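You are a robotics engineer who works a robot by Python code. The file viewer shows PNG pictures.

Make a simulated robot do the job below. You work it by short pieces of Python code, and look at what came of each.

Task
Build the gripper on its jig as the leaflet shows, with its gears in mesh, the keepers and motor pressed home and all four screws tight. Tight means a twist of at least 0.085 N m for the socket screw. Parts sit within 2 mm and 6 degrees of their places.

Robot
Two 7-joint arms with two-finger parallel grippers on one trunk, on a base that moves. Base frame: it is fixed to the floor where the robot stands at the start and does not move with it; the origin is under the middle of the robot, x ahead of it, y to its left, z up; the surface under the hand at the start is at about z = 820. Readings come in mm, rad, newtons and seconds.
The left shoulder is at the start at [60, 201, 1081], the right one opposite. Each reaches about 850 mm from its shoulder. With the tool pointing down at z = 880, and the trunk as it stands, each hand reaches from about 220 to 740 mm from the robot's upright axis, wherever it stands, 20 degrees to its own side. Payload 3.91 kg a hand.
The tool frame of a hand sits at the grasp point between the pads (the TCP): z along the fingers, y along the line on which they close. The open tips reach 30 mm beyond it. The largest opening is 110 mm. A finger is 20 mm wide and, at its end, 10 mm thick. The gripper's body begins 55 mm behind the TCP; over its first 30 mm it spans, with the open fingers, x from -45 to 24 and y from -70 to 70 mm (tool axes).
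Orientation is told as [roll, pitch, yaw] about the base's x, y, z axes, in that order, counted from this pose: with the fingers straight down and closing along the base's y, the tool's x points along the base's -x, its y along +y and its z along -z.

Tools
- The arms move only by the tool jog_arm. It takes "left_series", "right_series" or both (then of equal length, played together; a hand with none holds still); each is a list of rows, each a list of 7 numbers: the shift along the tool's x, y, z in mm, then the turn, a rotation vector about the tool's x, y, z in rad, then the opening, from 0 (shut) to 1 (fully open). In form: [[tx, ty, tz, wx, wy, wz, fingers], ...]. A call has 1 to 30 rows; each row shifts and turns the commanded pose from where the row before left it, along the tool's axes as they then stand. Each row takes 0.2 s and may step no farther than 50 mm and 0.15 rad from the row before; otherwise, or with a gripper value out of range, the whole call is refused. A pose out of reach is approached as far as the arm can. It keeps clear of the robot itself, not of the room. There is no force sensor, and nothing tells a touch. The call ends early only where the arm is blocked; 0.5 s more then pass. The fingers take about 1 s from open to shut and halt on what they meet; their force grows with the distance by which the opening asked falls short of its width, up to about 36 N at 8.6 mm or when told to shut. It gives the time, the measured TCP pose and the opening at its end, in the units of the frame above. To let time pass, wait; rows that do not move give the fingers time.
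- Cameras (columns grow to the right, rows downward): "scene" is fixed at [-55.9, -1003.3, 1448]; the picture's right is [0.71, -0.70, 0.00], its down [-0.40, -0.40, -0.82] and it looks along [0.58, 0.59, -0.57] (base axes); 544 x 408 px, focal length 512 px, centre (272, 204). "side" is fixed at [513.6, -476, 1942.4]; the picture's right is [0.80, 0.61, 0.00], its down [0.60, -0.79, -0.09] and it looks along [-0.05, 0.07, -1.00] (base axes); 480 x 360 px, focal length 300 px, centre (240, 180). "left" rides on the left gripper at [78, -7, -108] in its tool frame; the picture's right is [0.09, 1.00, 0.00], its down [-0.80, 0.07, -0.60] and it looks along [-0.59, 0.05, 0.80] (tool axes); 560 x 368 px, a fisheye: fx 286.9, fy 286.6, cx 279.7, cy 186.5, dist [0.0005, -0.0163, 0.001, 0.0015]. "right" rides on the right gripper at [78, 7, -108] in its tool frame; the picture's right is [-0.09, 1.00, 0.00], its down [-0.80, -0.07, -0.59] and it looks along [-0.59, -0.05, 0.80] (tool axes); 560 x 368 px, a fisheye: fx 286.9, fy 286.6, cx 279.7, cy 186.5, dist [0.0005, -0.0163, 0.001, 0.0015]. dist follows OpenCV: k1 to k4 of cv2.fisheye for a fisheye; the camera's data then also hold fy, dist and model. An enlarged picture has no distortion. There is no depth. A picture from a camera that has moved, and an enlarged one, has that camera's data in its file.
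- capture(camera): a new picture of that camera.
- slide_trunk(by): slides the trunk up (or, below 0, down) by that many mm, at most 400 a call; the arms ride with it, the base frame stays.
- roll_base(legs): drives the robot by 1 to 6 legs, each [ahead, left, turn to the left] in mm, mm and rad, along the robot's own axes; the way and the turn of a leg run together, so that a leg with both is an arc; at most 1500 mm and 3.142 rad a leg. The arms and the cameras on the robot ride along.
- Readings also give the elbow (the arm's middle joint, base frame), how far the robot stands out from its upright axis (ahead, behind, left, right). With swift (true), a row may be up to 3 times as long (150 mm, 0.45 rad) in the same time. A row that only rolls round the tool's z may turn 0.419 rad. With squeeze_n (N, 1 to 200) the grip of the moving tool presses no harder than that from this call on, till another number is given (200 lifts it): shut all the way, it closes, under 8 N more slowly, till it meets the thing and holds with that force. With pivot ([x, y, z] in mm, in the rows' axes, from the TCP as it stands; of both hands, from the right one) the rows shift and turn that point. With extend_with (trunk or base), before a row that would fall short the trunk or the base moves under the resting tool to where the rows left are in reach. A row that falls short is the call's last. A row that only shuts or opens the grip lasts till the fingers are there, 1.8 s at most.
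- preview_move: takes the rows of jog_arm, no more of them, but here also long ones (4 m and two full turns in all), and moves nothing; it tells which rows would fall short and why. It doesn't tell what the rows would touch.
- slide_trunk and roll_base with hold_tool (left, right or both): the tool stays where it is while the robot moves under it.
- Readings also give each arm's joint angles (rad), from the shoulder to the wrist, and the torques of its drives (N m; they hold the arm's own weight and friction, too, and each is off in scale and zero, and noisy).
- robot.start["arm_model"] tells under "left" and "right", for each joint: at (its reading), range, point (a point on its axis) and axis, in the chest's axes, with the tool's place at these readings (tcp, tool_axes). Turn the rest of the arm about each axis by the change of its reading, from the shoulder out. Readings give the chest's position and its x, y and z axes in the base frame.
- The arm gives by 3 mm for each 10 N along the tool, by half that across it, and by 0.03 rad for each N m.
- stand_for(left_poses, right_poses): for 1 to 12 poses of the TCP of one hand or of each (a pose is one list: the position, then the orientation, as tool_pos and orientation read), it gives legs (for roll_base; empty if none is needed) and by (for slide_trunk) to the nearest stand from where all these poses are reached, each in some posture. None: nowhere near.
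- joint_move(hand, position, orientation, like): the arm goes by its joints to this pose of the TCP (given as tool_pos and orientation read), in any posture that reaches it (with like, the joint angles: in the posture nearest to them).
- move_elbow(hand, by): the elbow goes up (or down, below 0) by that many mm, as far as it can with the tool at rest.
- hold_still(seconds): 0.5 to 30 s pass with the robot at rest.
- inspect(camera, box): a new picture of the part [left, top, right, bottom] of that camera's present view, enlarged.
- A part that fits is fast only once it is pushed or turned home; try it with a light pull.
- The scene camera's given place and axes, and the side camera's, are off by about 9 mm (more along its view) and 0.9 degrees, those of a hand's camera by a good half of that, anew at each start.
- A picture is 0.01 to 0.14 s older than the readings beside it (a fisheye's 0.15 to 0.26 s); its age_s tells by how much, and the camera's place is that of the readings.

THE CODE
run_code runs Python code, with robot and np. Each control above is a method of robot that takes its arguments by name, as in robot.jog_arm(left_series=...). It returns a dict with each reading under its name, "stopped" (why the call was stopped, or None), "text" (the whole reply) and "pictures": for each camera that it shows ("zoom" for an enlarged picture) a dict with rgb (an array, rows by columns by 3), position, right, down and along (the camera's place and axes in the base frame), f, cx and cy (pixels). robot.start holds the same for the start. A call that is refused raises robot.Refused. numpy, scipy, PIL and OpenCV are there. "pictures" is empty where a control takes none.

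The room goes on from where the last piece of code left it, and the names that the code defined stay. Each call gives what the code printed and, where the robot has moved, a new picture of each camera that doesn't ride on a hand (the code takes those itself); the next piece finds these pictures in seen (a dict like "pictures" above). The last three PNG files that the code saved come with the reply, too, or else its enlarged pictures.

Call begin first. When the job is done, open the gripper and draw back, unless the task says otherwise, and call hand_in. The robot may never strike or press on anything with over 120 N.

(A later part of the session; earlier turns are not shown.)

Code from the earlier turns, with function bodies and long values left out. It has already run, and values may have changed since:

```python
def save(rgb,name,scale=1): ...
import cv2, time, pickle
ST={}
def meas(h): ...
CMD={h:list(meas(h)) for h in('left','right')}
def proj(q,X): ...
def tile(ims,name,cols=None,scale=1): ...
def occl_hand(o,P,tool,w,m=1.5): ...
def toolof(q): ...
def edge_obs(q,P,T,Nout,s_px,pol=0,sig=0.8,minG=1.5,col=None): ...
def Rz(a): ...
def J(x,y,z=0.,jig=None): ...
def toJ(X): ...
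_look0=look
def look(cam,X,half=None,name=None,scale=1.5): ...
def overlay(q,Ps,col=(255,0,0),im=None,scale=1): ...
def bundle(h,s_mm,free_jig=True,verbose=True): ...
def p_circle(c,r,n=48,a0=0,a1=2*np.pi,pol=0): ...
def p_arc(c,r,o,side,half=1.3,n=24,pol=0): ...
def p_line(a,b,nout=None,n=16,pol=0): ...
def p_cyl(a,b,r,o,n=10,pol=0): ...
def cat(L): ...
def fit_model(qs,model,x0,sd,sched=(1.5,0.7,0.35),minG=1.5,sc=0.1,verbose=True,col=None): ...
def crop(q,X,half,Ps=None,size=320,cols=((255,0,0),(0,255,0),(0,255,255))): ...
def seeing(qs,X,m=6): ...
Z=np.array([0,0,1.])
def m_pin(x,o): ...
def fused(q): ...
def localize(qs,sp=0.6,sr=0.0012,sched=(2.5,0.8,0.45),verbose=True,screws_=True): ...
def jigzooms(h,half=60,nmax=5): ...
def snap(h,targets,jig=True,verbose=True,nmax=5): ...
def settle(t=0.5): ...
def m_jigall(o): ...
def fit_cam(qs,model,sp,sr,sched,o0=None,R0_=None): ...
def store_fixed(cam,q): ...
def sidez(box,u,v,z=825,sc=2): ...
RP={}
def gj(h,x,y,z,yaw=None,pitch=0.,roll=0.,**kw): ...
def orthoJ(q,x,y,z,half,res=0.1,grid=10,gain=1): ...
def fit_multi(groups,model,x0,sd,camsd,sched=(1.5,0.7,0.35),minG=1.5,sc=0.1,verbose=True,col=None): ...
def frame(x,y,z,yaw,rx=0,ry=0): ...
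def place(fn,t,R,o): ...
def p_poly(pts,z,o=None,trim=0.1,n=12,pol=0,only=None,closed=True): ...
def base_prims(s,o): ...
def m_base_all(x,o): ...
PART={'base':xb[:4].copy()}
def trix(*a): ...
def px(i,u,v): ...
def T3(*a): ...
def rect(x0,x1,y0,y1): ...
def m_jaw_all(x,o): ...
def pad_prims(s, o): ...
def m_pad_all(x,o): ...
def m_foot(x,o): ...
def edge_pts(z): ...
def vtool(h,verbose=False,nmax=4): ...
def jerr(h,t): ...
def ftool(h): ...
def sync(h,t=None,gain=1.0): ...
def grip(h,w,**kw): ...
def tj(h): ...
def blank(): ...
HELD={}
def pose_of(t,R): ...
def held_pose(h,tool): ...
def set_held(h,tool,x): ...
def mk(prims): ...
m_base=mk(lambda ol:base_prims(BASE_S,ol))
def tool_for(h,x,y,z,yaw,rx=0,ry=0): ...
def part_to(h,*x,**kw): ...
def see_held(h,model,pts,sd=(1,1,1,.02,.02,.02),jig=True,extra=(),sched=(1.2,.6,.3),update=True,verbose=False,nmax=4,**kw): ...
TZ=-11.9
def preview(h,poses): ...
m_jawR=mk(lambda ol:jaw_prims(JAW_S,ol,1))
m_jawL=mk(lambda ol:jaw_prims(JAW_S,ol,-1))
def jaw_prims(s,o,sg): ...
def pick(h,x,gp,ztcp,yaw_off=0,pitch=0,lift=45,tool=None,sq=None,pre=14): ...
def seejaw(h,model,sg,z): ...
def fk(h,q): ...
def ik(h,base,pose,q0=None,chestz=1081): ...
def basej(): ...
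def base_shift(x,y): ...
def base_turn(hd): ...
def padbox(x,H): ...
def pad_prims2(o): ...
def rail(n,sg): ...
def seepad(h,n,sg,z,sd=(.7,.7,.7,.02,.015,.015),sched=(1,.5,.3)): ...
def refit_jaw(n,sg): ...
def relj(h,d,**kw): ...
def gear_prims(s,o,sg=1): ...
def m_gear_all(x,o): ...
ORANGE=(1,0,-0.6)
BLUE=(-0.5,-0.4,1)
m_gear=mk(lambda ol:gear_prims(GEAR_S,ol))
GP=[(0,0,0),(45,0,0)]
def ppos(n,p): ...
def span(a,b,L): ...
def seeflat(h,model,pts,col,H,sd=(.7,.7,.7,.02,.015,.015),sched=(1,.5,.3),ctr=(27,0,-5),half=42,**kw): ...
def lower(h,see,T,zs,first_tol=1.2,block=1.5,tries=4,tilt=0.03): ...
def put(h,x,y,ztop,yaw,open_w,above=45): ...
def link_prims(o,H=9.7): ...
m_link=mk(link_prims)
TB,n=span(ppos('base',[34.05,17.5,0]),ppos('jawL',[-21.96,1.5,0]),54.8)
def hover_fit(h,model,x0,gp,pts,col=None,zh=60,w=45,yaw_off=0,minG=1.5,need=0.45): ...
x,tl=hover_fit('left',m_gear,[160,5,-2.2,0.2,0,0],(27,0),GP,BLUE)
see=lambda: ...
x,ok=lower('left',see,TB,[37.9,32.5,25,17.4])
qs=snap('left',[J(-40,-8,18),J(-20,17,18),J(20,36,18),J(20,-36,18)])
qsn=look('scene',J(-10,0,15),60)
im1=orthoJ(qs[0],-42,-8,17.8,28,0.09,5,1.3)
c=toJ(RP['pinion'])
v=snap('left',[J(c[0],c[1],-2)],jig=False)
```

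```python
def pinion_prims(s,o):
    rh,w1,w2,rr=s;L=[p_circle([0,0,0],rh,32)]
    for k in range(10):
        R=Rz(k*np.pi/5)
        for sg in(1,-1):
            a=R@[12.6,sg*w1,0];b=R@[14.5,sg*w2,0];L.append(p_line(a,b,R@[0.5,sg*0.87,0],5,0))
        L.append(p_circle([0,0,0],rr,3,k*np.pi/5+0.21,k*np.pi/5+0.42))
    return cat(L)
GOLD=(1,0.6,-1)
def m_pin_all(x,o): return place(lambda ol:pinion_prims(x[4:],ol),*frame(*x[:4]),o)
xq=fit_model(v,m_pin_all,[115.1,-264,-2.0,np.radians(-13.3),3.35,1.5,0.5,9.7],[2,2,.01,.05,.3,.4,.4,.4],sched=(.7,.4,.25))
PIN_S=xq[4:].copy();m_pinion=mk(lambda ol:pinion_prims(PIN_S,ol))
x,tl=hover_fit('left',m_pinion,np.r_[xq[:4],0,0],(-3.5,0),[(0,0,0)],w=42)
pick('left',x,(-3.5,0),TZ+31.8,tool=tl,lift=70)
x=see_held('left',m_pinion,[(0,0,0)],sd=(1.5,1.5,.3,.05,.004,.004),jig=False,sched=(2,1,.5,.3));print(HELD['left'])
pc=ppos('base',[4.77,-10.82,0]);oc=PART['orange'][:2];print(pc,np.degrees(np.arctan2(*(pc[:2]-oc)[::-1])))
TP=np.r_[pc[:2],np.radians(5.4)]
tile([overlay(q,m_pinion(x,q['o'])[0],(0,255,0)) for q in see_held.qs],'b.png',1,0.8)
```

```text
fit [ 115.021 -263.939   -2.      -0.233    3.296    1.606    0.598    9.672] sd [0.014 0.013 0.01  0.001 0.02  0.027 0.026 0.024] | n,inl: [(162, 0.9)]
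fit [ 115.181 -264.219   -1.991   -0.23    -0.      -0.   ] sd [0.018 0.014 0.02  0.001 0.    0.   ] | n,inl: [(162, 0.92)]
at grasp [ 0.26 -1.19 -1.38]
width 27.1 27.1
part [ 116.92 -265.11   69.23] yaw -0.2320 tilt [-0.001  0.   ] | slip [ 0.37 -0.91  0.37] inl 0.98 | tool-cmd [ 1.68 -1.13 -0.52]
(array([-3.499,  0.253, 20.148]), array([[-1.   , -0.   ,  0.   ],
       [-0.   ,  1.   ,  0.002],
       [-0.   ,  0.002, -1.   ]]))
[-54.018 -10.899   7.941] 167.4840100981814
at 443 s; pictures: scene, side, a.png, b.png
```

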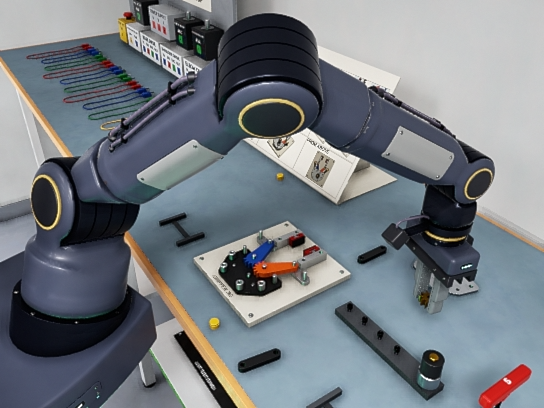

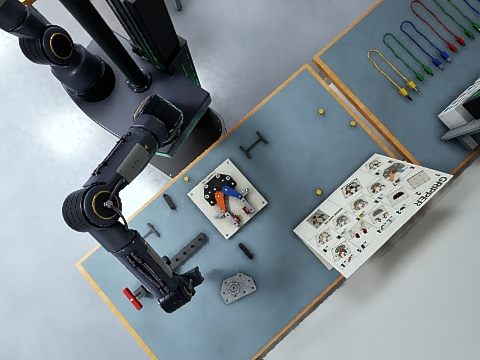

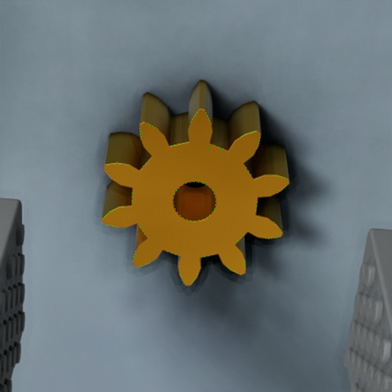

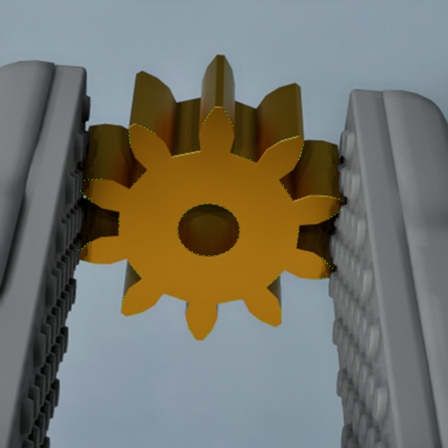

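```python
p,R=tool_for('left',TP[0],TP[1],18,TP[2]);g=toJ(p)
print(preview('left',[(30,-120,110,0),(g[0],g[1],90,TP[2]),(g[0],g[1],g[2],TP[2])]))
gj('left',30,-120,110,0);part_to('left',TP[0],TP[1],65,TP[2]);sync('left');part_to('left',TP[0],TP[1],39,TP[2]);settle()
see=lambda **k:seeflat('left',m_pinion,[(0,0,0),(18,-5,-5)],None,10,sd=(.7,.7,.4,.02,.004,.008),ctr=(0,0,-8),half=35,**k)
x=see(sched=(1.5,.7,.3));print(HELD['left'],ST['left_joint angles'])
```

```text
every row is in reach
part [-54.81 -10.87  40.53] yaw 0.0950 tilt [-0.005  0.011] | slip [-0.39 -0.05  0.72] inl 0.67 | tool-cmd [-0.43  0.13  0.8 ]
(array([-3.106,  0.238, 19.429]), array([[-1.   , -0.003, -0.013],
       [-0.003,  1.   ,  0.002],
       [ 0.013,  0.002, -1.   ]])) [-0.052, 0.311, -1.398, 2.407, 0.585, 0.389, -0.391]
at 447 s; pictures: scene, side, a.png
```

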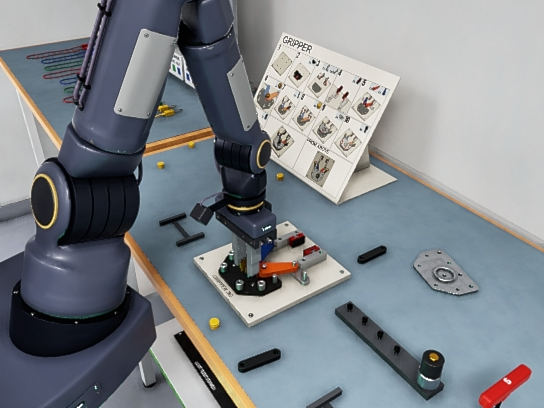

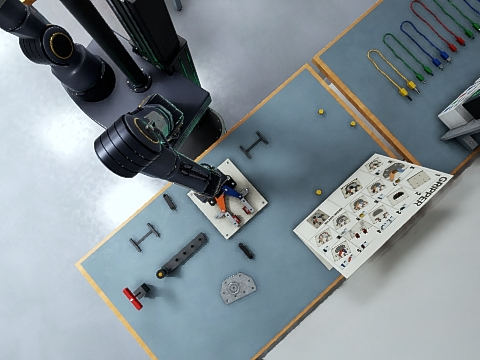

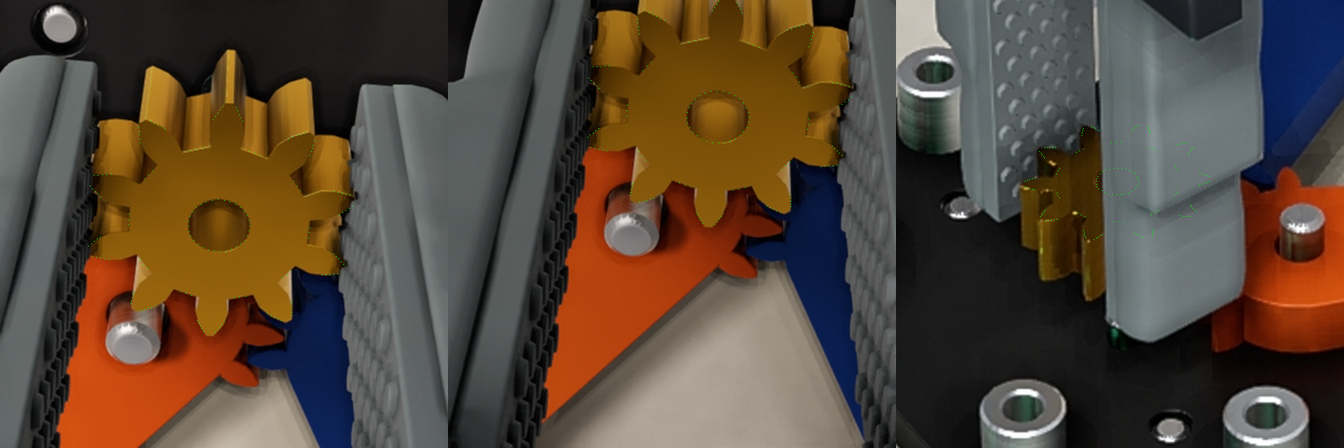

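```python
_edge_obs0=edge_obs
def edge_obs(q,P,T,Nout,s_px,**kw):
    idx,f,n,g=_edge_obs0(q,P,T,Nout,s_px,**kw)
    if 'occ' in q and len(idx):
        k=~occl_hand(q['o'],P[idx],*q['occ']);return idx[k],f[k],n[k],g[k]
    return idx,f,n,g
def look(cam,X,half=None,name=None,scale=1.5):
    q=_look0(cam,X,half,name,scale)
    if q is None: return q
    if cam in('left','right'): q['w']=ST[cam+'_width']
    else: q['occ']=(meas('left'),ST['left_width'])
    return q
x=see(sched=(1,.5,.3));print(HELD['left'][0])
x,ok=lower('left',see,TP,[30.2,25.5,21.3,18.3],first_tol=0.9);print(HELD['left'][0])
```

```text
part [-54.85 -10.88  40.6 ] yaw 0.0946 tilt [-0.005  0.011] | slip [-0.04 -0.01  0.07] inl 0.78 | tool-cmd [-0.43  0.13  0.8 ]
[-3.065  0.235 19.354]
part [-53.14 -10.75  29.2 ] yaw 0.0953 tilt [-0.001 -0.004] | slip [ 0.05  0.01 -0.09] inl 0.81 | tool-cmd [ 0.82  0.16 -0.91]
part [-52.97 -11.16  24.78] yaw 0.0963 tilt [ 0.001 -0.005] | slip [-0.02 -0.03 -0.02] inl 0.82 | tool-cmd [ 0.98 -0.22 -0.72]
part [-53.65 -11.51  20.47] yaw 0.0964 tilt [ 0.001 -0.009] | slip [-0.    0.01 -0.02] inl 0.80 | tool-cmd [ 0.28 -0.66 -0.83]
part [-53.58 -11.33  19.59] yaw 0.0863 tilt [-0.003  0.003] | slip [ 0.02 -0.02 -0.01] inl 0.80 | tool-cmd [ 0.47 -0.33  1.31]
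[-3.114  0.198 19.493]
at 454 s; pictures: scene, side, a.png
```

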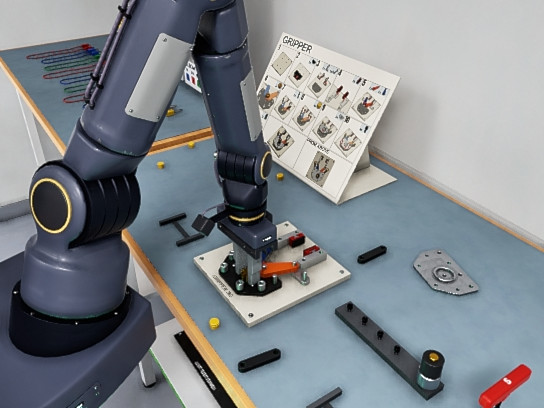

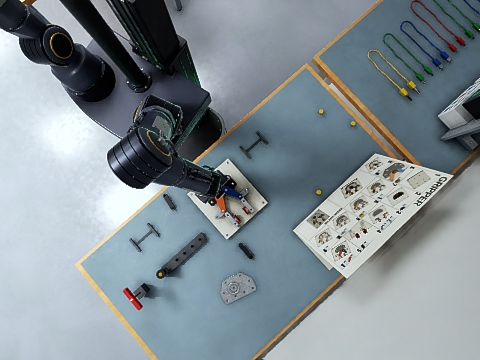

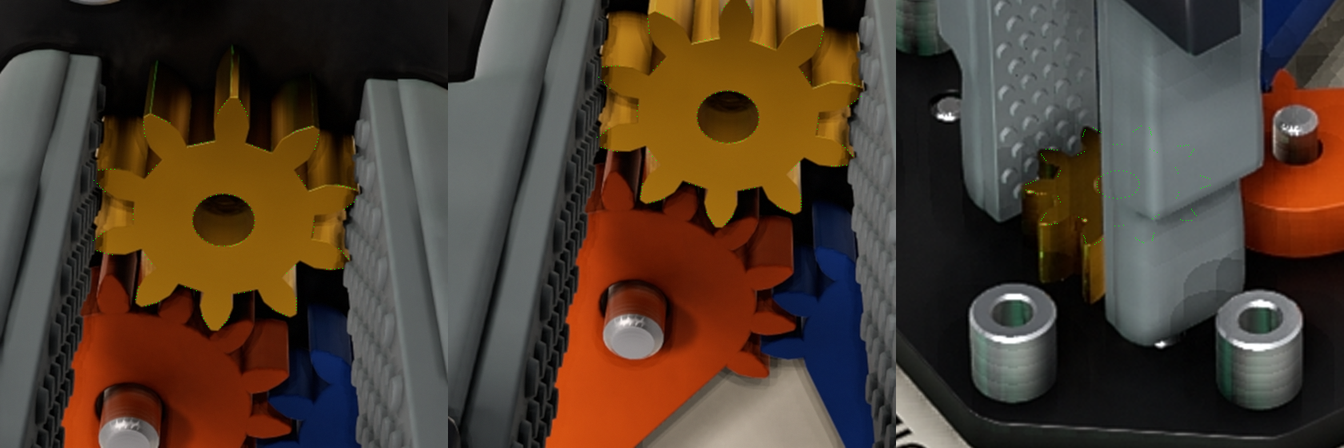

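```python
relj('left',[0,0,1.5]);grip('left',33);relj('left',[0,0,45],step=15);gj('left',5,-8,72,0,g=60/110);settle()
qs=snap('left',[J(-48,-10,18),J(-25,-40,20),J(32,-52,20),J(32,52,20),J(-25,40,20)]);sync('left',toolof(qs[0]));qsn=look('scene',J(-45,-10,15),40)
PART['pinion']=fit_model([qs[0],qsn],m_pinion,[TP[0],TP[1],18,TP[2],0,0],[1,1,1,.05,.02,.02],sched=(1.2,.5,.3))
PART['base']=fit_model(qs+[look('scene',J(-55,0,15),60)],m_base,PART['base'],[1,1,.2,.02,.003,.003],sched=(.6,.3),minG=1)
for n,m,sg in[('jawL',m_jawL,1),('jawR',m_jawR,-1)]:
    PART[n]=fit_model(qs+[look('scene',J(55,45*sg,15),45)],m,PART[n],[1,1,.2,.02,.003,.003],sched=(.8,.4,.3))
tile([orthoJ(qs[0],-46,-10,17.9,26,0.093,5,1.3),qsn['rgb']],'a.png')
```

```text
loc left shift [ 0.187 -0.506 -0.679] rot [-0.514  0.325 -0.114] sides [ 0 23 75 68] screws 1 med 0.018 inl 1.00
fit [-54.281 -10.941  19.913   0.095   0.006  -0.   ] sd [0.011 0.013 0.022 0.001 0.002 0.002] | n,inl: [(162, 0.9), (162, 0.78)]
fit [-58.914  -0.307   8.064   0.004   0.002  -0.001] sd [0.012 0.013 0.019 0.    0.    0.001] | n,inl: [(75, 0.47), (88, 0.8), (104, 0.95), (367, 0.7)]
fit [47.202 37.961 17.971  0.    -0.003 -0.002] sd [0.07  0.065 0.097 0.002 0.003 0.003] | n,inl: [(35, 0.57), (41, 0.85)]
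fit [ 47.254 -38.322  17.865   0.      0.004  -0.001] sd [0.019 0.014 0.023 0.    0.001 0.001] | n,inl: [(101, 0.88), (280, 0.53)]
at 458 s; pictures: scene, side, a.png
```

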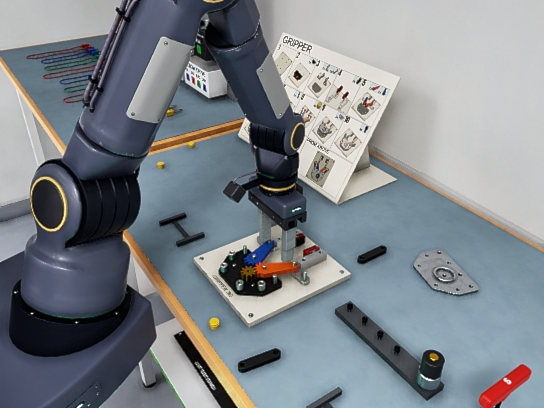

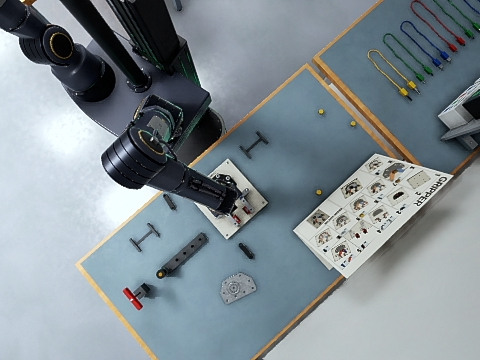

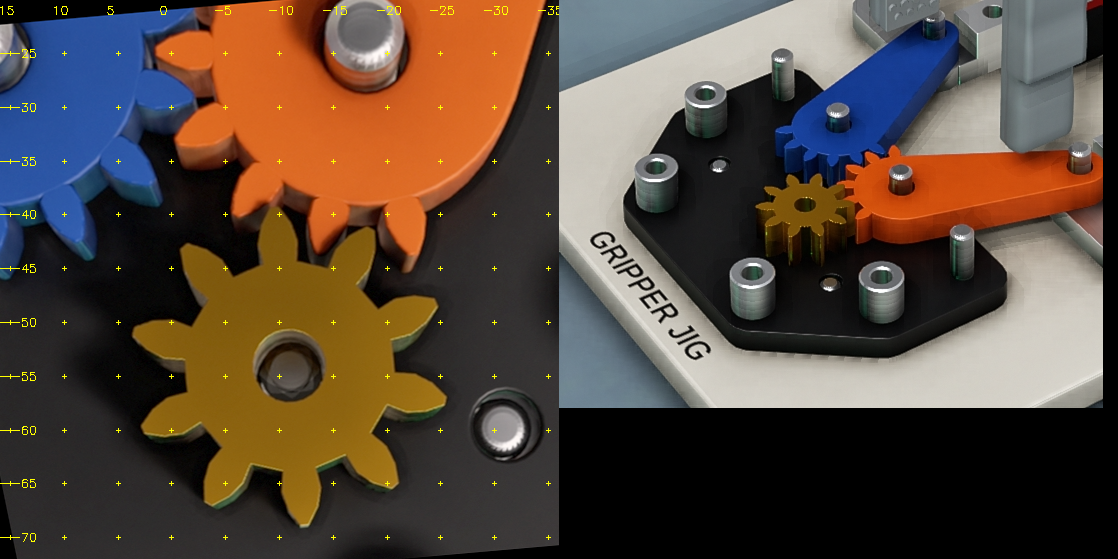

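```python
xx=PART['pinion'].copy();t,R=frame(*xx)
tips=lambda z:np.array([t+R@Rz(k*np.pi/5)@[14.7,0,0]+(z-xx[2])*Z for k in range(10)])
im=crop(qsn,t-6*Z,20,[tips(19.9),tips(8.05)],500,((255,0,0),(0,255,0)));
for P_,c_ in[(tips(8.05),(0,255,0))]:
    uv=proj(qsn,t-6*Z);hp=20*qsn['f']/((t-6*Z-qsn['o'])@qsn['R'][:,2]);k=250/hp
    for u,w in (proj(qsn,P_)-uv)*k+250: cv2.circle(im,(int(u),int(w)),2,c_,-1)
save(np.clip(255*(im/255.)**(1/1.6),0,255),'b.png')
TLL,n=span(ppos('base',[34.05,50,0]),ppos('jawL',[-21.96,34,0]),54.8);TLR,n2=span(ppos('base',[34.05,-50,0]),ppos('jawR',[-21.96,-34,0]),54.8);print(TLL,n,TLR,n2)
LP=[(3,0,0),(48,0,0)]
x,tl=hover_fit('left',m_link,[160,-75,-2.1,0,0,0],(27.4,0),LP,w=36,minG=0.8,need=0.4)
pick('left',x,(27.4,0),TZ+33,tool=tl,lift=65)
x=see_held('left',m_link,LP,sd=(1.5,1.5,.3,.05,.004,.004),jig=False,sched=(2,1,.5,.3),minG=0.8);print(HELD['left'])
part_to('left',TLL[0],TLL[1],65,TLL[2]);sync('left');part_to('left',TLL[0],TLL[1],41,TLL[2]);settle()
see=lambda **k:seeflat('left',m_link,LP,None,10,sd=(.7,.7,.5,.02,.005,.01),minG=0.8,**k)
x=see(sched=(1.2,.6,.3));print(HELD['left'])
```

```text
[-24.994  49.849   0.415] 54.933566805607434 [-24.735 -50.149  -0.417] 54.66577602671415
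fit [159.263 -75.009  -2.089   0.001  -0.     -0.   ] sd [0.019 0.021 0.02  0.001 0.    0.   ] | n,inl: [(88, 0.83), (95, 0.72)]
at grasp [-0.12  0.63  1.49]
width 15.2 15.2
part [160.   -74.68  62.74] yaw 0.0013 tilt [ 0.002 -0.002] | slip [-0.29  0.87  0.33] inl 0.74 | tool-cmd [0.9  0.02 0.99]
(array([27.539,  0.242, 24.383]), array([[-1.   ,  0.   ,  0.003],
       [ 0.   ,  1.   ,  0.001],
       [-0.003,  0.001, -1.   ]]))
part [-26.29  48.3   41.36] yaw 0.4181 tilt [-0.005  0.008] | slip [-0.44 -0.17  0.93] inl 0.54 | tool-cmd [-0.86 -1.33 -0.6 ]
(array([28.008,  0.269, 23.454]), array([[-1.   ,  0.   , -0.005],
       [ 0.   ,  1.   ,  0.004],
       [ 0.005,  0.004, -1.   ]]))
at 471 s; pictures: scene, side, b.png, a.png
```

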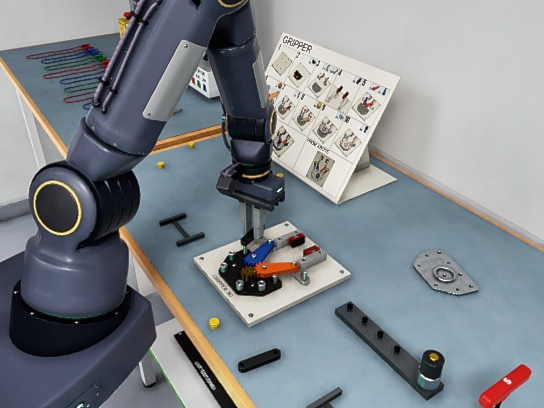

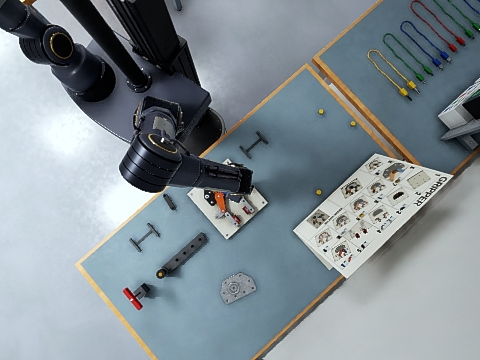

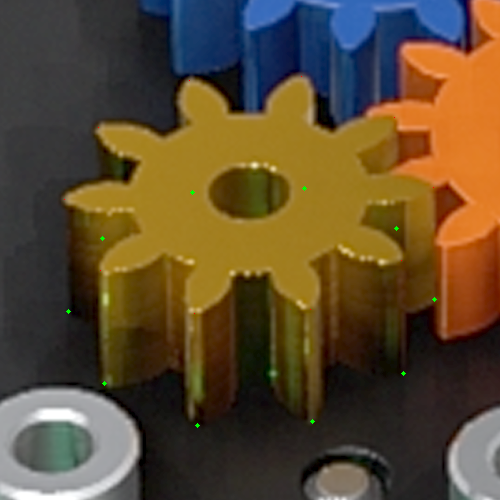

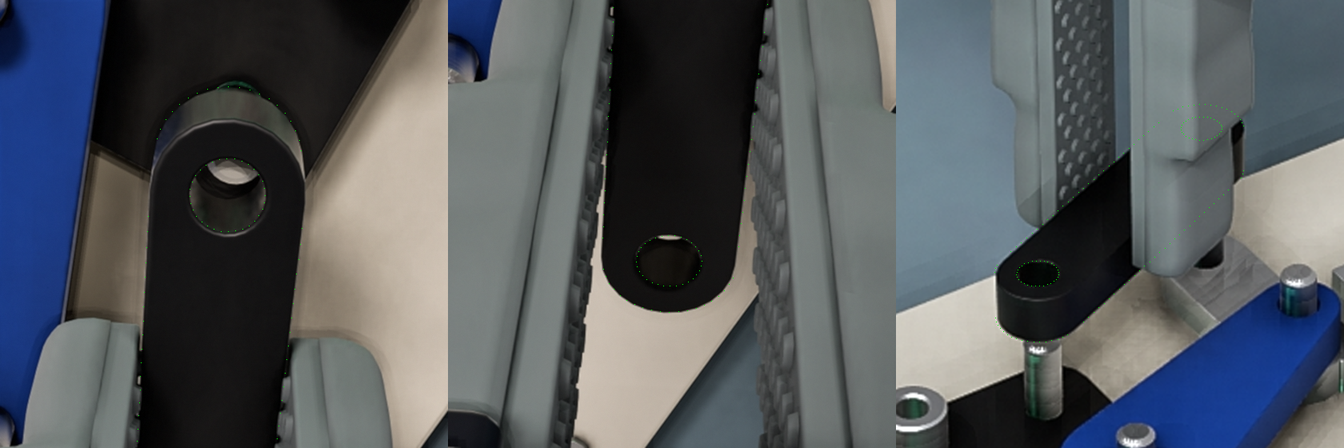

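```python
x,ok=lower('left',see,TLL,[38.2,32.5,26.0],first_tol=1.0)
if ok and x[2]<27.5:
    grip('left',23);relj('left',[0,0,35],step=12);settle()
    t,R=frame(TLL[0],TLL[1],18,TLL[2]);qs=snap('left',[t+R@np.array(p,float) for p in LP]);sync('left',toolof(qs[0]));qsn=look('scene',t+R@[27,0,0],42)
    PART['linkL']=fit_model(qs+[qsn],m_link,[TLL[0],TLL[1],18,TLL[2],0,0],[1,1,1,.03,.01,.02],sched=(1,.5,.3),minG=0.8)
    tile([overlay(qs[0],m_link(PART['linkL'],qs[0]['o'])[0],(0,255,0)),crop(qsn,t+R@[27,0,0],42,m_link(PART['linkL'],qsn['o'])[0],560,((0,255,0),))],'a.png')
```

```text
part [-24.51  49.95  37.  ] yaw 0.4185 tilt [-0.013 -0.006] | slip [ 0.41  0.14 -0.43] inl 0.55 | tool-cmd [-0.05  0.12 -0.72]
part [-24.76  49.49  31.29] yaw 0.4169 tilt [-0.013 -0.005] | slip [-0.09  0.02 -0.03] inl 0.55 | tool-cmd [ 0.32 -0.15 -1.28]
part [-24.35  49.99  24.26] yaw 0.4172 tilt [0.004 0.   ] | slip [ 0.1   0.01 -0.21] inl 0.51 | tool-cmd [ 0.48  0.23 -1.51]
loc left shift [-0.167 -0.648 -0.708] rot [-0.339 -0.58   0.346] sides [28 33 57 83] screws 2 med 0.047 inl 0.94
fit [-24.905  49.457  17.931   0.416  -0.01    0.001] sd [0.026 0.023 0.041 0.001 0.004 0.002] | n,inl: [(82, 0.68), (95, 0.84), (152, 0.46)]
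at 478 s; pictures: scene, side, a.png
```

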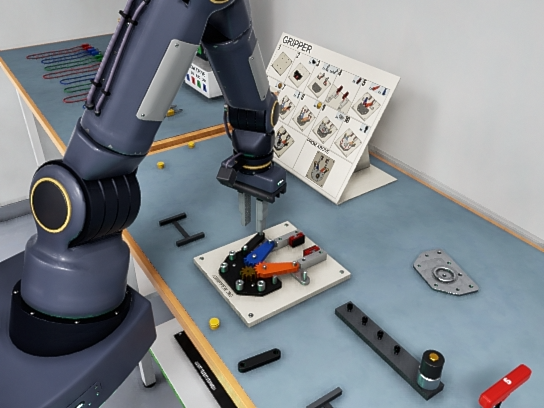

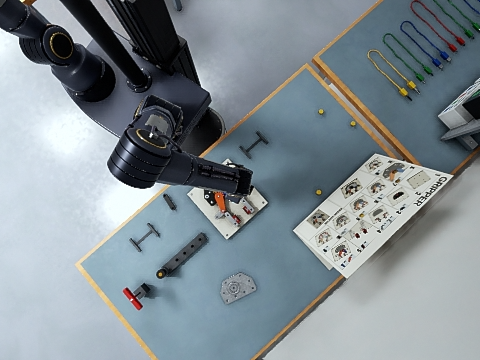

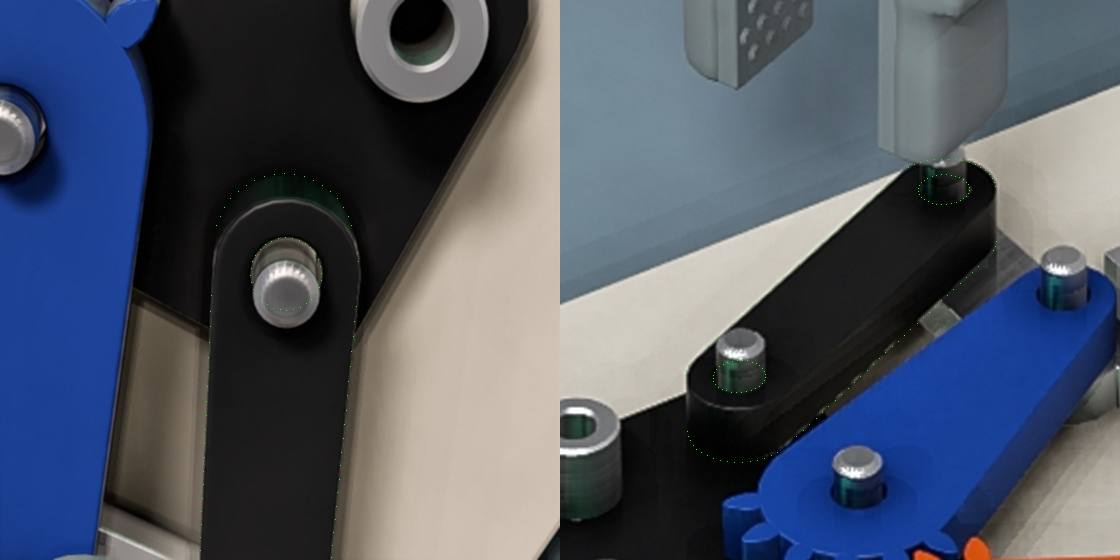

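```python
gj('left',60,-40,130,0);print(base_shift(-572,10));sync('left')
a=toJ(RP['l1a']);b=toJ(RP['l1b']);x0=np.r_[a[:2],-2.1,np.arctan2(*(b-a)[[1,0]]),0,0]
x0=fit_model([look('scene',(RP['l1a']+RP['l1b'])/2,42)],m_link,x0,[3,3,.02,.05,1e-4,1e-4],sched=(3,1.5,.6),minG=0.8)
t,R=frame(*x0);g=toJ(t+R@[27.4,0,0]);pv=preview('left',[(g[0],g[1],130,x0[3]),(g[0],g[1],20,x0[3])]);print(pv);assert pv.startswith('every')
x,tl=hover_fit('left',m_link,x0,(27.4,0),LP,w=36,minG=0.8,need=0.4)
pick('left',x,(27.4,0),TZ+33,tool=tl,lift=65)
x=see_held('left',m_link,LP,sd=(1.5,1.5,.3,.05,.004,.004),jig=False,sched=(2,1,.5,.3),minG=0.8);print(HELD['left'])
part_to('left',TLR[0],TLR[1],65,TLR[2]);sync('left');part_to('left',TLR[0],TLR[1],41,TLR[2]);settle()
x=see(sched=(1.2,.6,.3));print(HELD['left'])
```

```text
[-570.464    9.409   -1.311]
fit [-160.258 -165.213   -2.104   -0.145    0.       0.   ] sd [0.032 0.041 0.02  0.001 0.    0.   ] | n,inl: [(164, 0.49)]
every row is in reach
fit [-158.858 -164.486   -2.113   -0.147    0.       0.   ] sd [0.022 0.022 0.02  0.001 0.    0.   ] | n,inl: [(88, 0.78), (97, 0.68)]
at grasp [ 1.82 -0.9   1.49]
width 15.6 15.6
part [-159.24 -164.41   61.72] yaw -0.1457 tilt [ 0.001 -0.004] | slip [ 0.29 -0.51  0.84] inl 0.76 | tool-cmd [ 1.19 -0.31 -0.57]
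(array([28.921,  0.245, 23.923]), array([[-1.   , -0.   ,  0.008],
       [-0.001,  1.   , -0.003],
       [-0.008, -0.003, -1.   ]]))
part [-26.49 -52.15  41.  ] yaw -0.4140 tilt [-0.017  0.011] | slip [-0.4   0.11  0.6 ] inl 0.54 | tool-cmd [-1.38 -2.06 -0.56]
(array([29.333,  0.184, 23.323]), array([[-1.   ,  0.001,  0.003],
       [ 0.001,  1.   ,  0.017],
       [-0.003,  0.017, -1.   ]]))
at 493 s; pictures: scene, side, a.png
```

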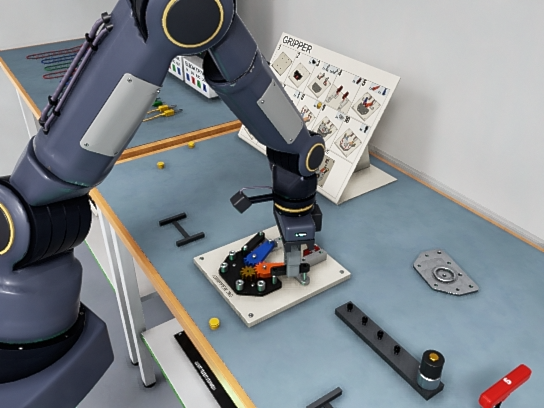

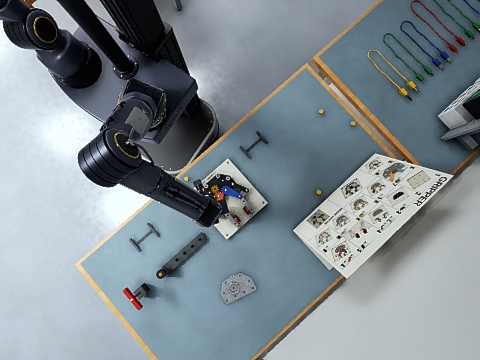

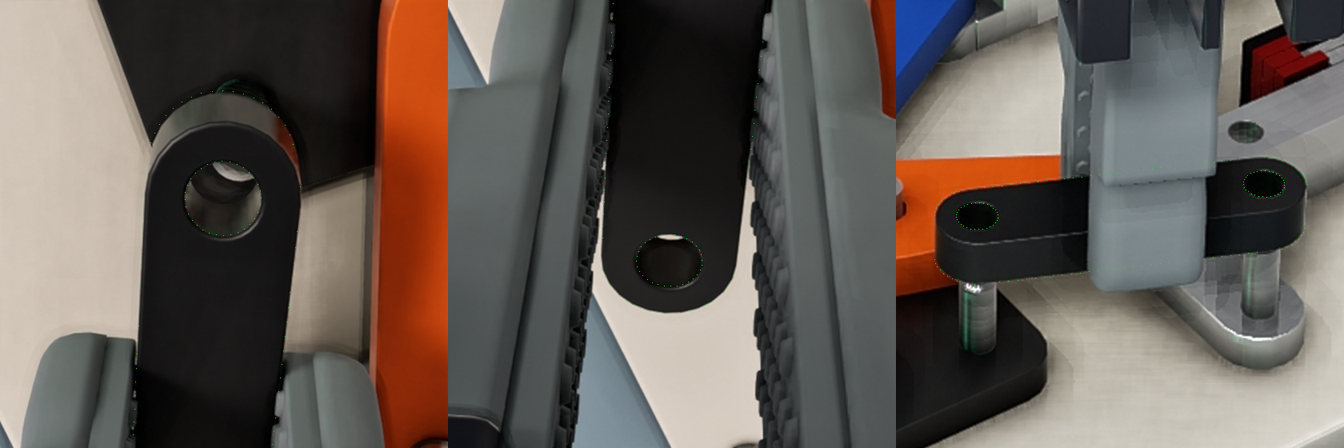

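```python
HELD['left']=(HELD['left'][0],np.diag([-1.,1,-1]))
see=lambda **k:seeflat('left',m_link,LP,None,10,sd=(.7,.7,.5,.02,.001,.004),minG=0.8,**k)
sync('left',see_held.tool,0.5)
x,ok=lower('left',see,TLR,[38.2,32.5,26.5],first_tol=1.0)
if ok and x[2]<28:
    grip('left',23);relj('left',[0,0,35],step=12);settle()
    t,R=frame(TLR[0],TLR[1],18,TLR[2]);qs=snap('left',[t+R@np.array(p,float) for p in LP]);sync('left',toolof(qs[0]));qsn=look('scene',t+R@[27,0,0],42)
    PART['linkR']=fit_model(qs+[qsn],m_link,[TLR[0],TLR[1],18,TLR[2],0,0],[1,1,1,.03,.01,.02],sched=(1,.5,.3),minG=0.8)
    tile([crop(qsn,t+R@[27,0,0],42,m_link(PART['linkR'],qsn['o'])[0],560,((0,255,0),)),look('scene',RP['k4'])['rgb']],'a.png')
```

```text
part [-23.12 -51.    37.6 ] yaw -0.4151 tilt [ 0.001 -0.009] | slip [ 0.05 -0.02 -0.1 ] inl 0.52 | tool-cmd [ 1.48 -0.83 -0.4 ]
part [-24.13 -50.66  37.97] yaw -0.4147 tilt [-0.005 -0.003] | slip [-0.02  0.02  0.06] inl 0.51 | tool-cmd [ 0.58 -0.36 -0.15]
part [-24.24 -50.56  32.77] yaw -0.4147 tilt [0.001 0.008] | slip [ 0.12 -0.04 -0.06] inl 0.50 | tool-cmd [ 0.59 -0.32  0.11]
part [-24.27 -50.14  25.64] yaw -0.4170 tilt [ 0.003 -0.008] | slip [ 0.03  0.04 -0.3 ] inl 0.45 | tool-cmd [ 0.38 -0.01 -0.48]
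loc left shift [-0.909 -0.356 -0.509] rot [-0.802  0.083 -1.429] sides [ 41   0 122  52] screws 2 med 0.019 inl 1.00
fit [-24.704 -50.058  17.754  -0.414  -0.009   0.005] sd [0.021 0.021 0.04  0.001 0.004 0.002] | n,inl: [(81, 0.69), (97, 0.85), (160, 0.33)]
at 500 s; pictures: scene, side, a.png
```

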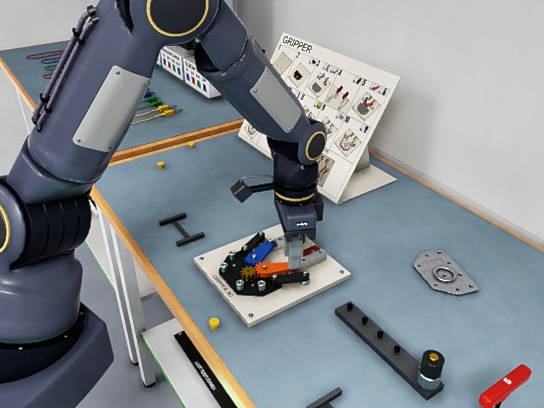

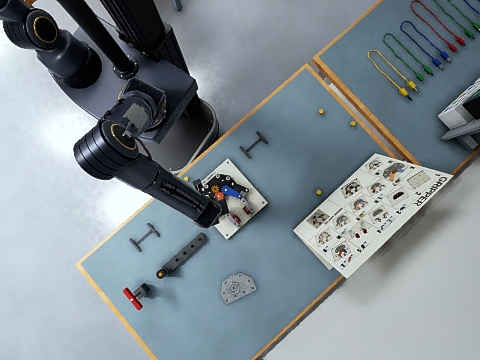

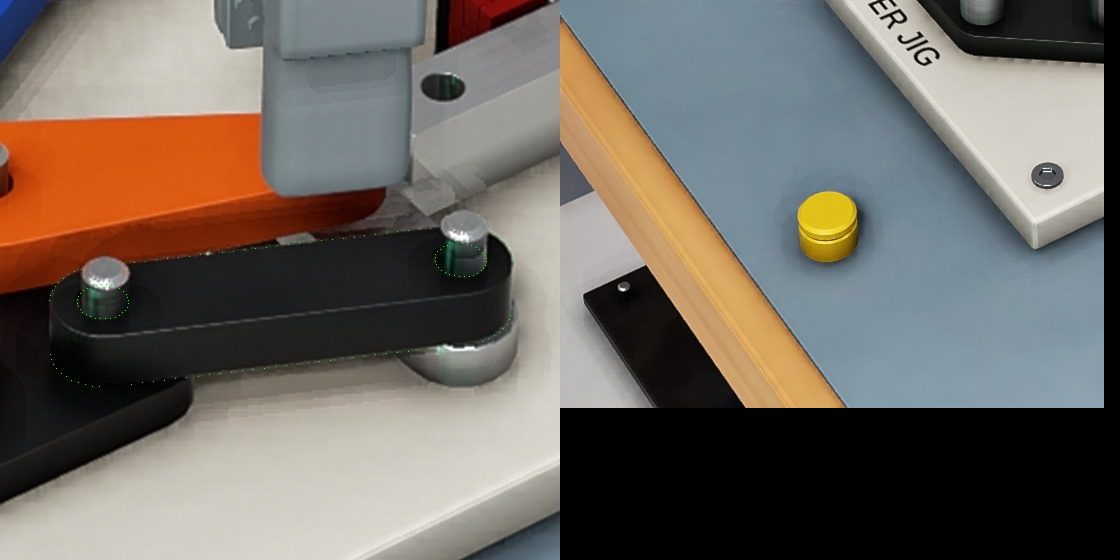

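```python
c=toJ(RP['k4']);yk=0.35
pv=preview('left',[(c[0],c[1],110,yk),(c[0],c[1],22,yk)]);print(pv);assert pv.startswith('every')
gj('left',-40,-60,110,yk,g=36/110);gj('left',c[0],c[1],100,yk);sync('left');gj('left',c[0],c[1],55,yk);settle()
v=snap('left',[J(c[0],c[1],-3)]);qsn=look('scene',J(c[0],c[1],-3))
YEL=(1,0.9,-1.2)
def keeper_prims(s,o):
    r,H,rt,ch,zg=s
    return cat([p_cyl([0,0,-H+0.8],[0,0,-6.5],r,o,8,-1),p_arc([0,0,-H],r-0.2,o,'near',1.3,24,-1),p_arc([0,0,-ch],r-0.1,o,'far',1.45,28,-1),p_arc([0,0,0],rt,o,'near',1.3,20,-1)])
def m_k_all(x,o): return place(lambda ol:keeper_prims(x[3:],ol),*frame(*x[:3],0),o)
xk=fit_model(v+[qsn],m_k_all,[c[0],c[1],1,8,13,7.2,0.8,4],[3,3,2,.5,2,.5,.3,1],sched=(2,1,.5,.3),col=YEL)
tile([crop(q,J(*xk[:3])-6*Z,14,m_k_all(xk,q['o'])[0],560) for q in(v[0],qsn)],'a.png');print(ST['left_joint angles'])
```

```text
every row is in reach
loc left shift [0. 0. 0.] rot [0. 0. 0.] sides [0 0 0 0] screws 0 med -1.000 inl 0.00
fit [-153.779  -64.465   -1.94     8.173   10.561    7.981   -0.007    4.   ] sd [0.031 0.025 0.105 0.024 0.131 0.05  0.123 1.   ] | n,inl: [(88, 0.97), (88, 0.28)]
[-0.26, 0.415, -1.4, 2.452, 0.7, 0.375, -0.028]
at 505 s; pictures: scene, side, a.png
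```

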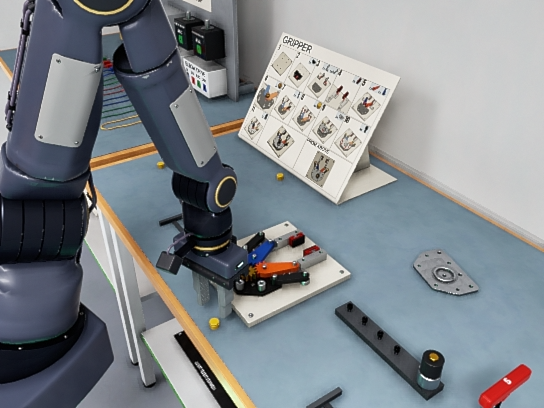

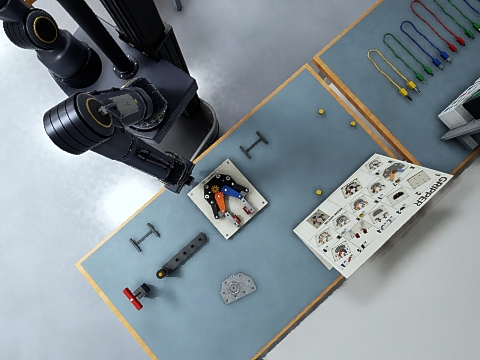

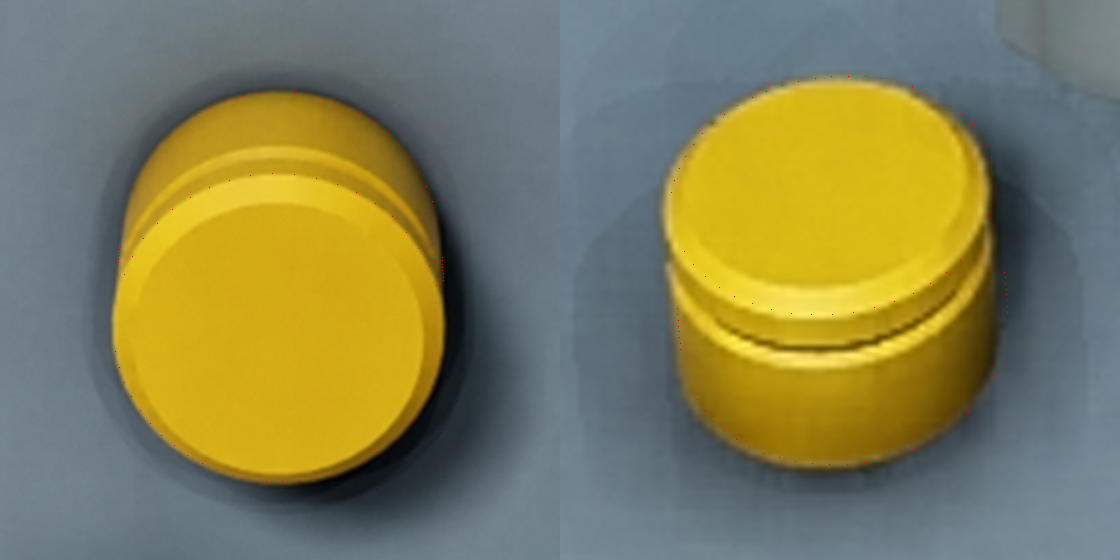

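```python
def keeper_prims(s,o):
    r,H=s
    return cat([p_cyl([0,0,-H+0.5],[0,0,-5],r,o,8,-1),p_arc([0,0,-H],r-0.03,o,'near',1.35,24,-1),p_arc([0,0,0],r,o,'far',1.45,28,-1),p_arc([0,0,0],r,o,'near',1.1,20,-1)])
def m_k2(x,o): return place(lambda ol:keeper_prims(x[2:],ol),*frame(x[0],x[1],TZ+x[3],0),o)
xk=fit_model([qsn],m_k2,[xk[0],xk[1],8,10.8],[3,3,.3,1],sched=(1,.5,.3),col=YEL)
xk=fit_model(v,m_k2,[xk[0],xk[1],8,10.8],[3,3,.3,1],sched=(1,.5,.3),col=YEL)
KH=10.8;m_keep=mk(lambda ol:keeper_prims([8.0,KH],ol))
x=fit_model(v,m_keep,[xk[0],xk[1],TZ+KH,yk,0,0],[3,3,.02,1e-4,1e-4,1e-4],sched=(1,.5,.3),col=YEL)
pick('left',x,(0,0),TZ+32.3,tool=toolof(v[0]),lift=65)
x=see_held('left',m_keep,[(0,0,-4)],sd=(1.5,1.5,.3,1e-4,.002,.002),jig=False,sched=(2,1,.5,.3),col=YEL);print(HELD['left'])
KP={'RO':ppos('jawR',[-21.96,-34,0]),'RI':ppos('jawR',[-21.96,-1.5,0]),'LI':ppos('jawL',[-21.96,1.5,0]),'LO':ppos('jawL',[-21.96,34,0])};print(KP)
def m_jpin(x,o):
    c=J(*x);return cat([p_circle(c,2.5,24),p_cyl(c-6.5*Z,c-1.5*Z,3.5,o,8),p_arc(c-1.0*Z,3.5,o,'far',1.3,12)])
part_to('left',KP['RO'][0]+8,KP['RO'][1]+3,75,yk);sync('left');part_to('left',KP['RO'][0]+8,KP['RO'][1]+3,55,yk);settle()
def seekeep(**k):
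    return seeflat('left',m_keep,[(0,0,-8),(-8,0,-22)],YEL,10,sd=(.7,.7,.5,1e-4,.002,.01),ctr=(0,0,-10),half=24,**k)
x=seekeep(sched=(1.2,.6,.3));print(HELD['left'])
qsn=look('scene',J(*KP['RO'][:2],24),24);xp_=fit_model(see_held.qs[1:]+[qsn],m_jpin,np.r_[KP['RO'][:2],25.7],[.5,.5,.5],sched=(.5,.3))
tile([crop(q,J(*xp_),10,m_jpin(xp_,q['o'])[0],400) for q in(see_held.qs[1],qsn)],'b.png')
```

```text
fit [-154.437  -64.925    7.945   10.461] sd [0.027 0.039 0.018 0.052] | n,inl: [(88, 0.9)]
fit [-153.911  -64.555    8.032   10.569] sd [0.035 0.021 0.016 0.096] | n,inl: [(88, 0.97)]
fit [-153.984  -64.589   -1.1      0.35     0.      -0.   ] sd [0.019 0.017 0.02  0.    0.    0.   ] | n,inl: [(88, 0.98)]
at grasp [ 0.7  -0.01 -0.47]
width 14.7 14.7
part [-154.28  -64.68   63.65] yaw 0.3499 tilt [0.001 0.   ] | slip [ 1.81  0.41 -0.18] inl 0.78 | tool-cmd [-1.38 -0.53 -0.54]
(array([-1.191,  0.179, 21.201]), array([[-1.   , -0.   ,  0.002],
       [-0.   ,  1.   , -0.008],
       [-0.002, -0.008, -1.   ]]))
{'RO': array([ 25.303, -72.327,  17.69 ]), 'RI': array([ 25.294, -39.828,  17.835]), 'LI': array([25.241, 39.45 , 17.925]), 'LO': array([25.225, 71.95 , 17.824])}
part [ 32.51 -69.88  54.86] yaw 0.3493 tilt [-0.001 -0.011] | slip [-0.34 -0.07  0.68] inl 0.62 | tool-cmd [-0.45 -0.44 -0.82]
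(array([-0.842,  0.22 , 20.525]), array([[-1.   , -0.   ,  0.012],
       [-0.   ,  1.   , -0.005],
       [-0.012, -0.005, -1.   ]]))
fit [ 25.971 -72.022  25.093] sd [0.04  0.032 0.065] | n,inl: [(52, 0.71), (52, 0.44)]
at 515 s; pictures: scene, side, a.png, b.png
```

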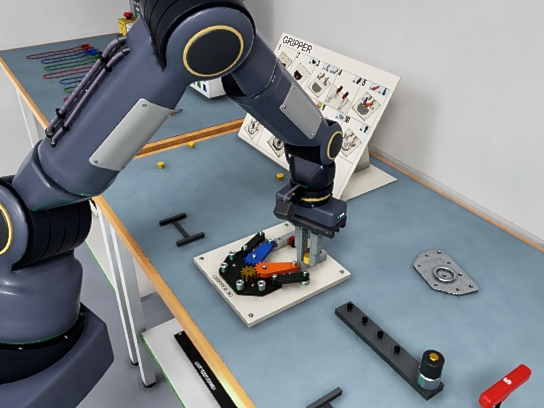

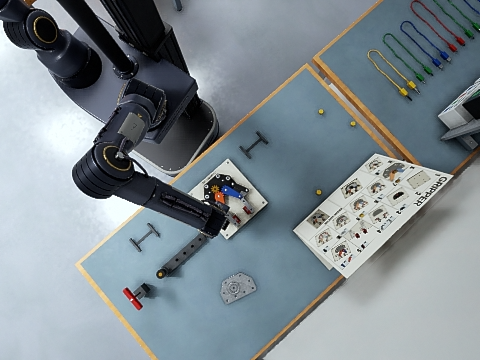

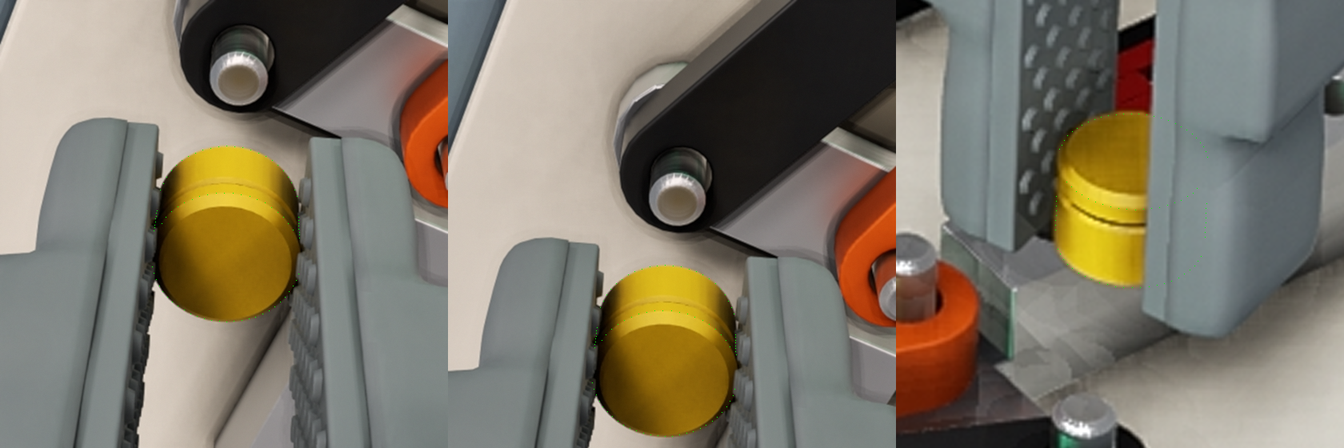

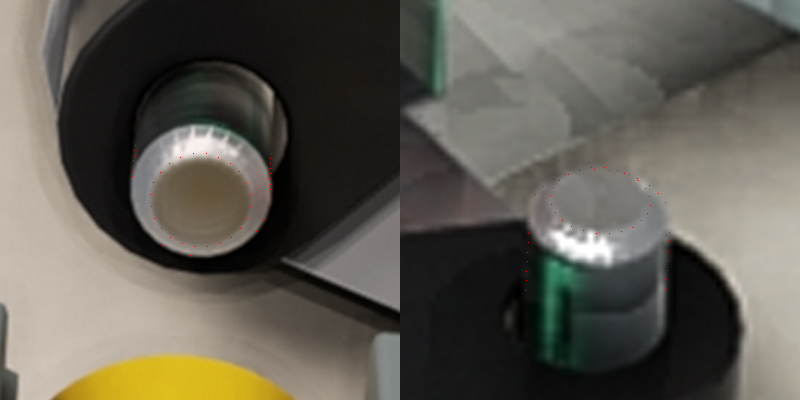

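```python
KH=10.5
def upright(h): 
    t,R=HELD[h];HELD[h]=(t,np.diag([-1.,1,-1]))
upright('left')
def seekeep(**k):
    x=seeflat('left',m_keep,[(0,0,-8)],YEL,10,sd=(.7,.7,.4,1e-4,.002,.01),ctr=(0,0,-10),half=24,**k);return x
TK=np.array([25.7,-72.1,yk])
sync('left',see_held.tool,0.6);part_to('left',TK[0],TK[1],42,yk);settle();x=seekeep()
x,ok=lower('left',seekeep,TK,[38.3,33.0],first_tol=0.8,tilt=0.06)
```

```text
part [ 25.38 -71.72  42.04] yaw 0.3497 tilt [-0.005  0.006] | slip [ 0.02 -0.01 -0.25] inl 0.65 | tool-cmd [-0.2   0.49  0.3 ]
part [ 25.33 -71.69  37.76] yaw 0.3496 tilt [ 0.004 -0.007] | slip [-0.16  0.21 -0.2 ] inl 0.55 | tool-cmd [-0.16  0.13 -0.34]
part [ 25.48 -72.44  33.24] yaw 0.3496 tilt [-0.001  0.006] | slip [-0.11 -0.32  0.79] inl 0.83 | tool-cmd [-0.17  0.   -0.55]
at 519 s; pictures: scene, side, a.png
```

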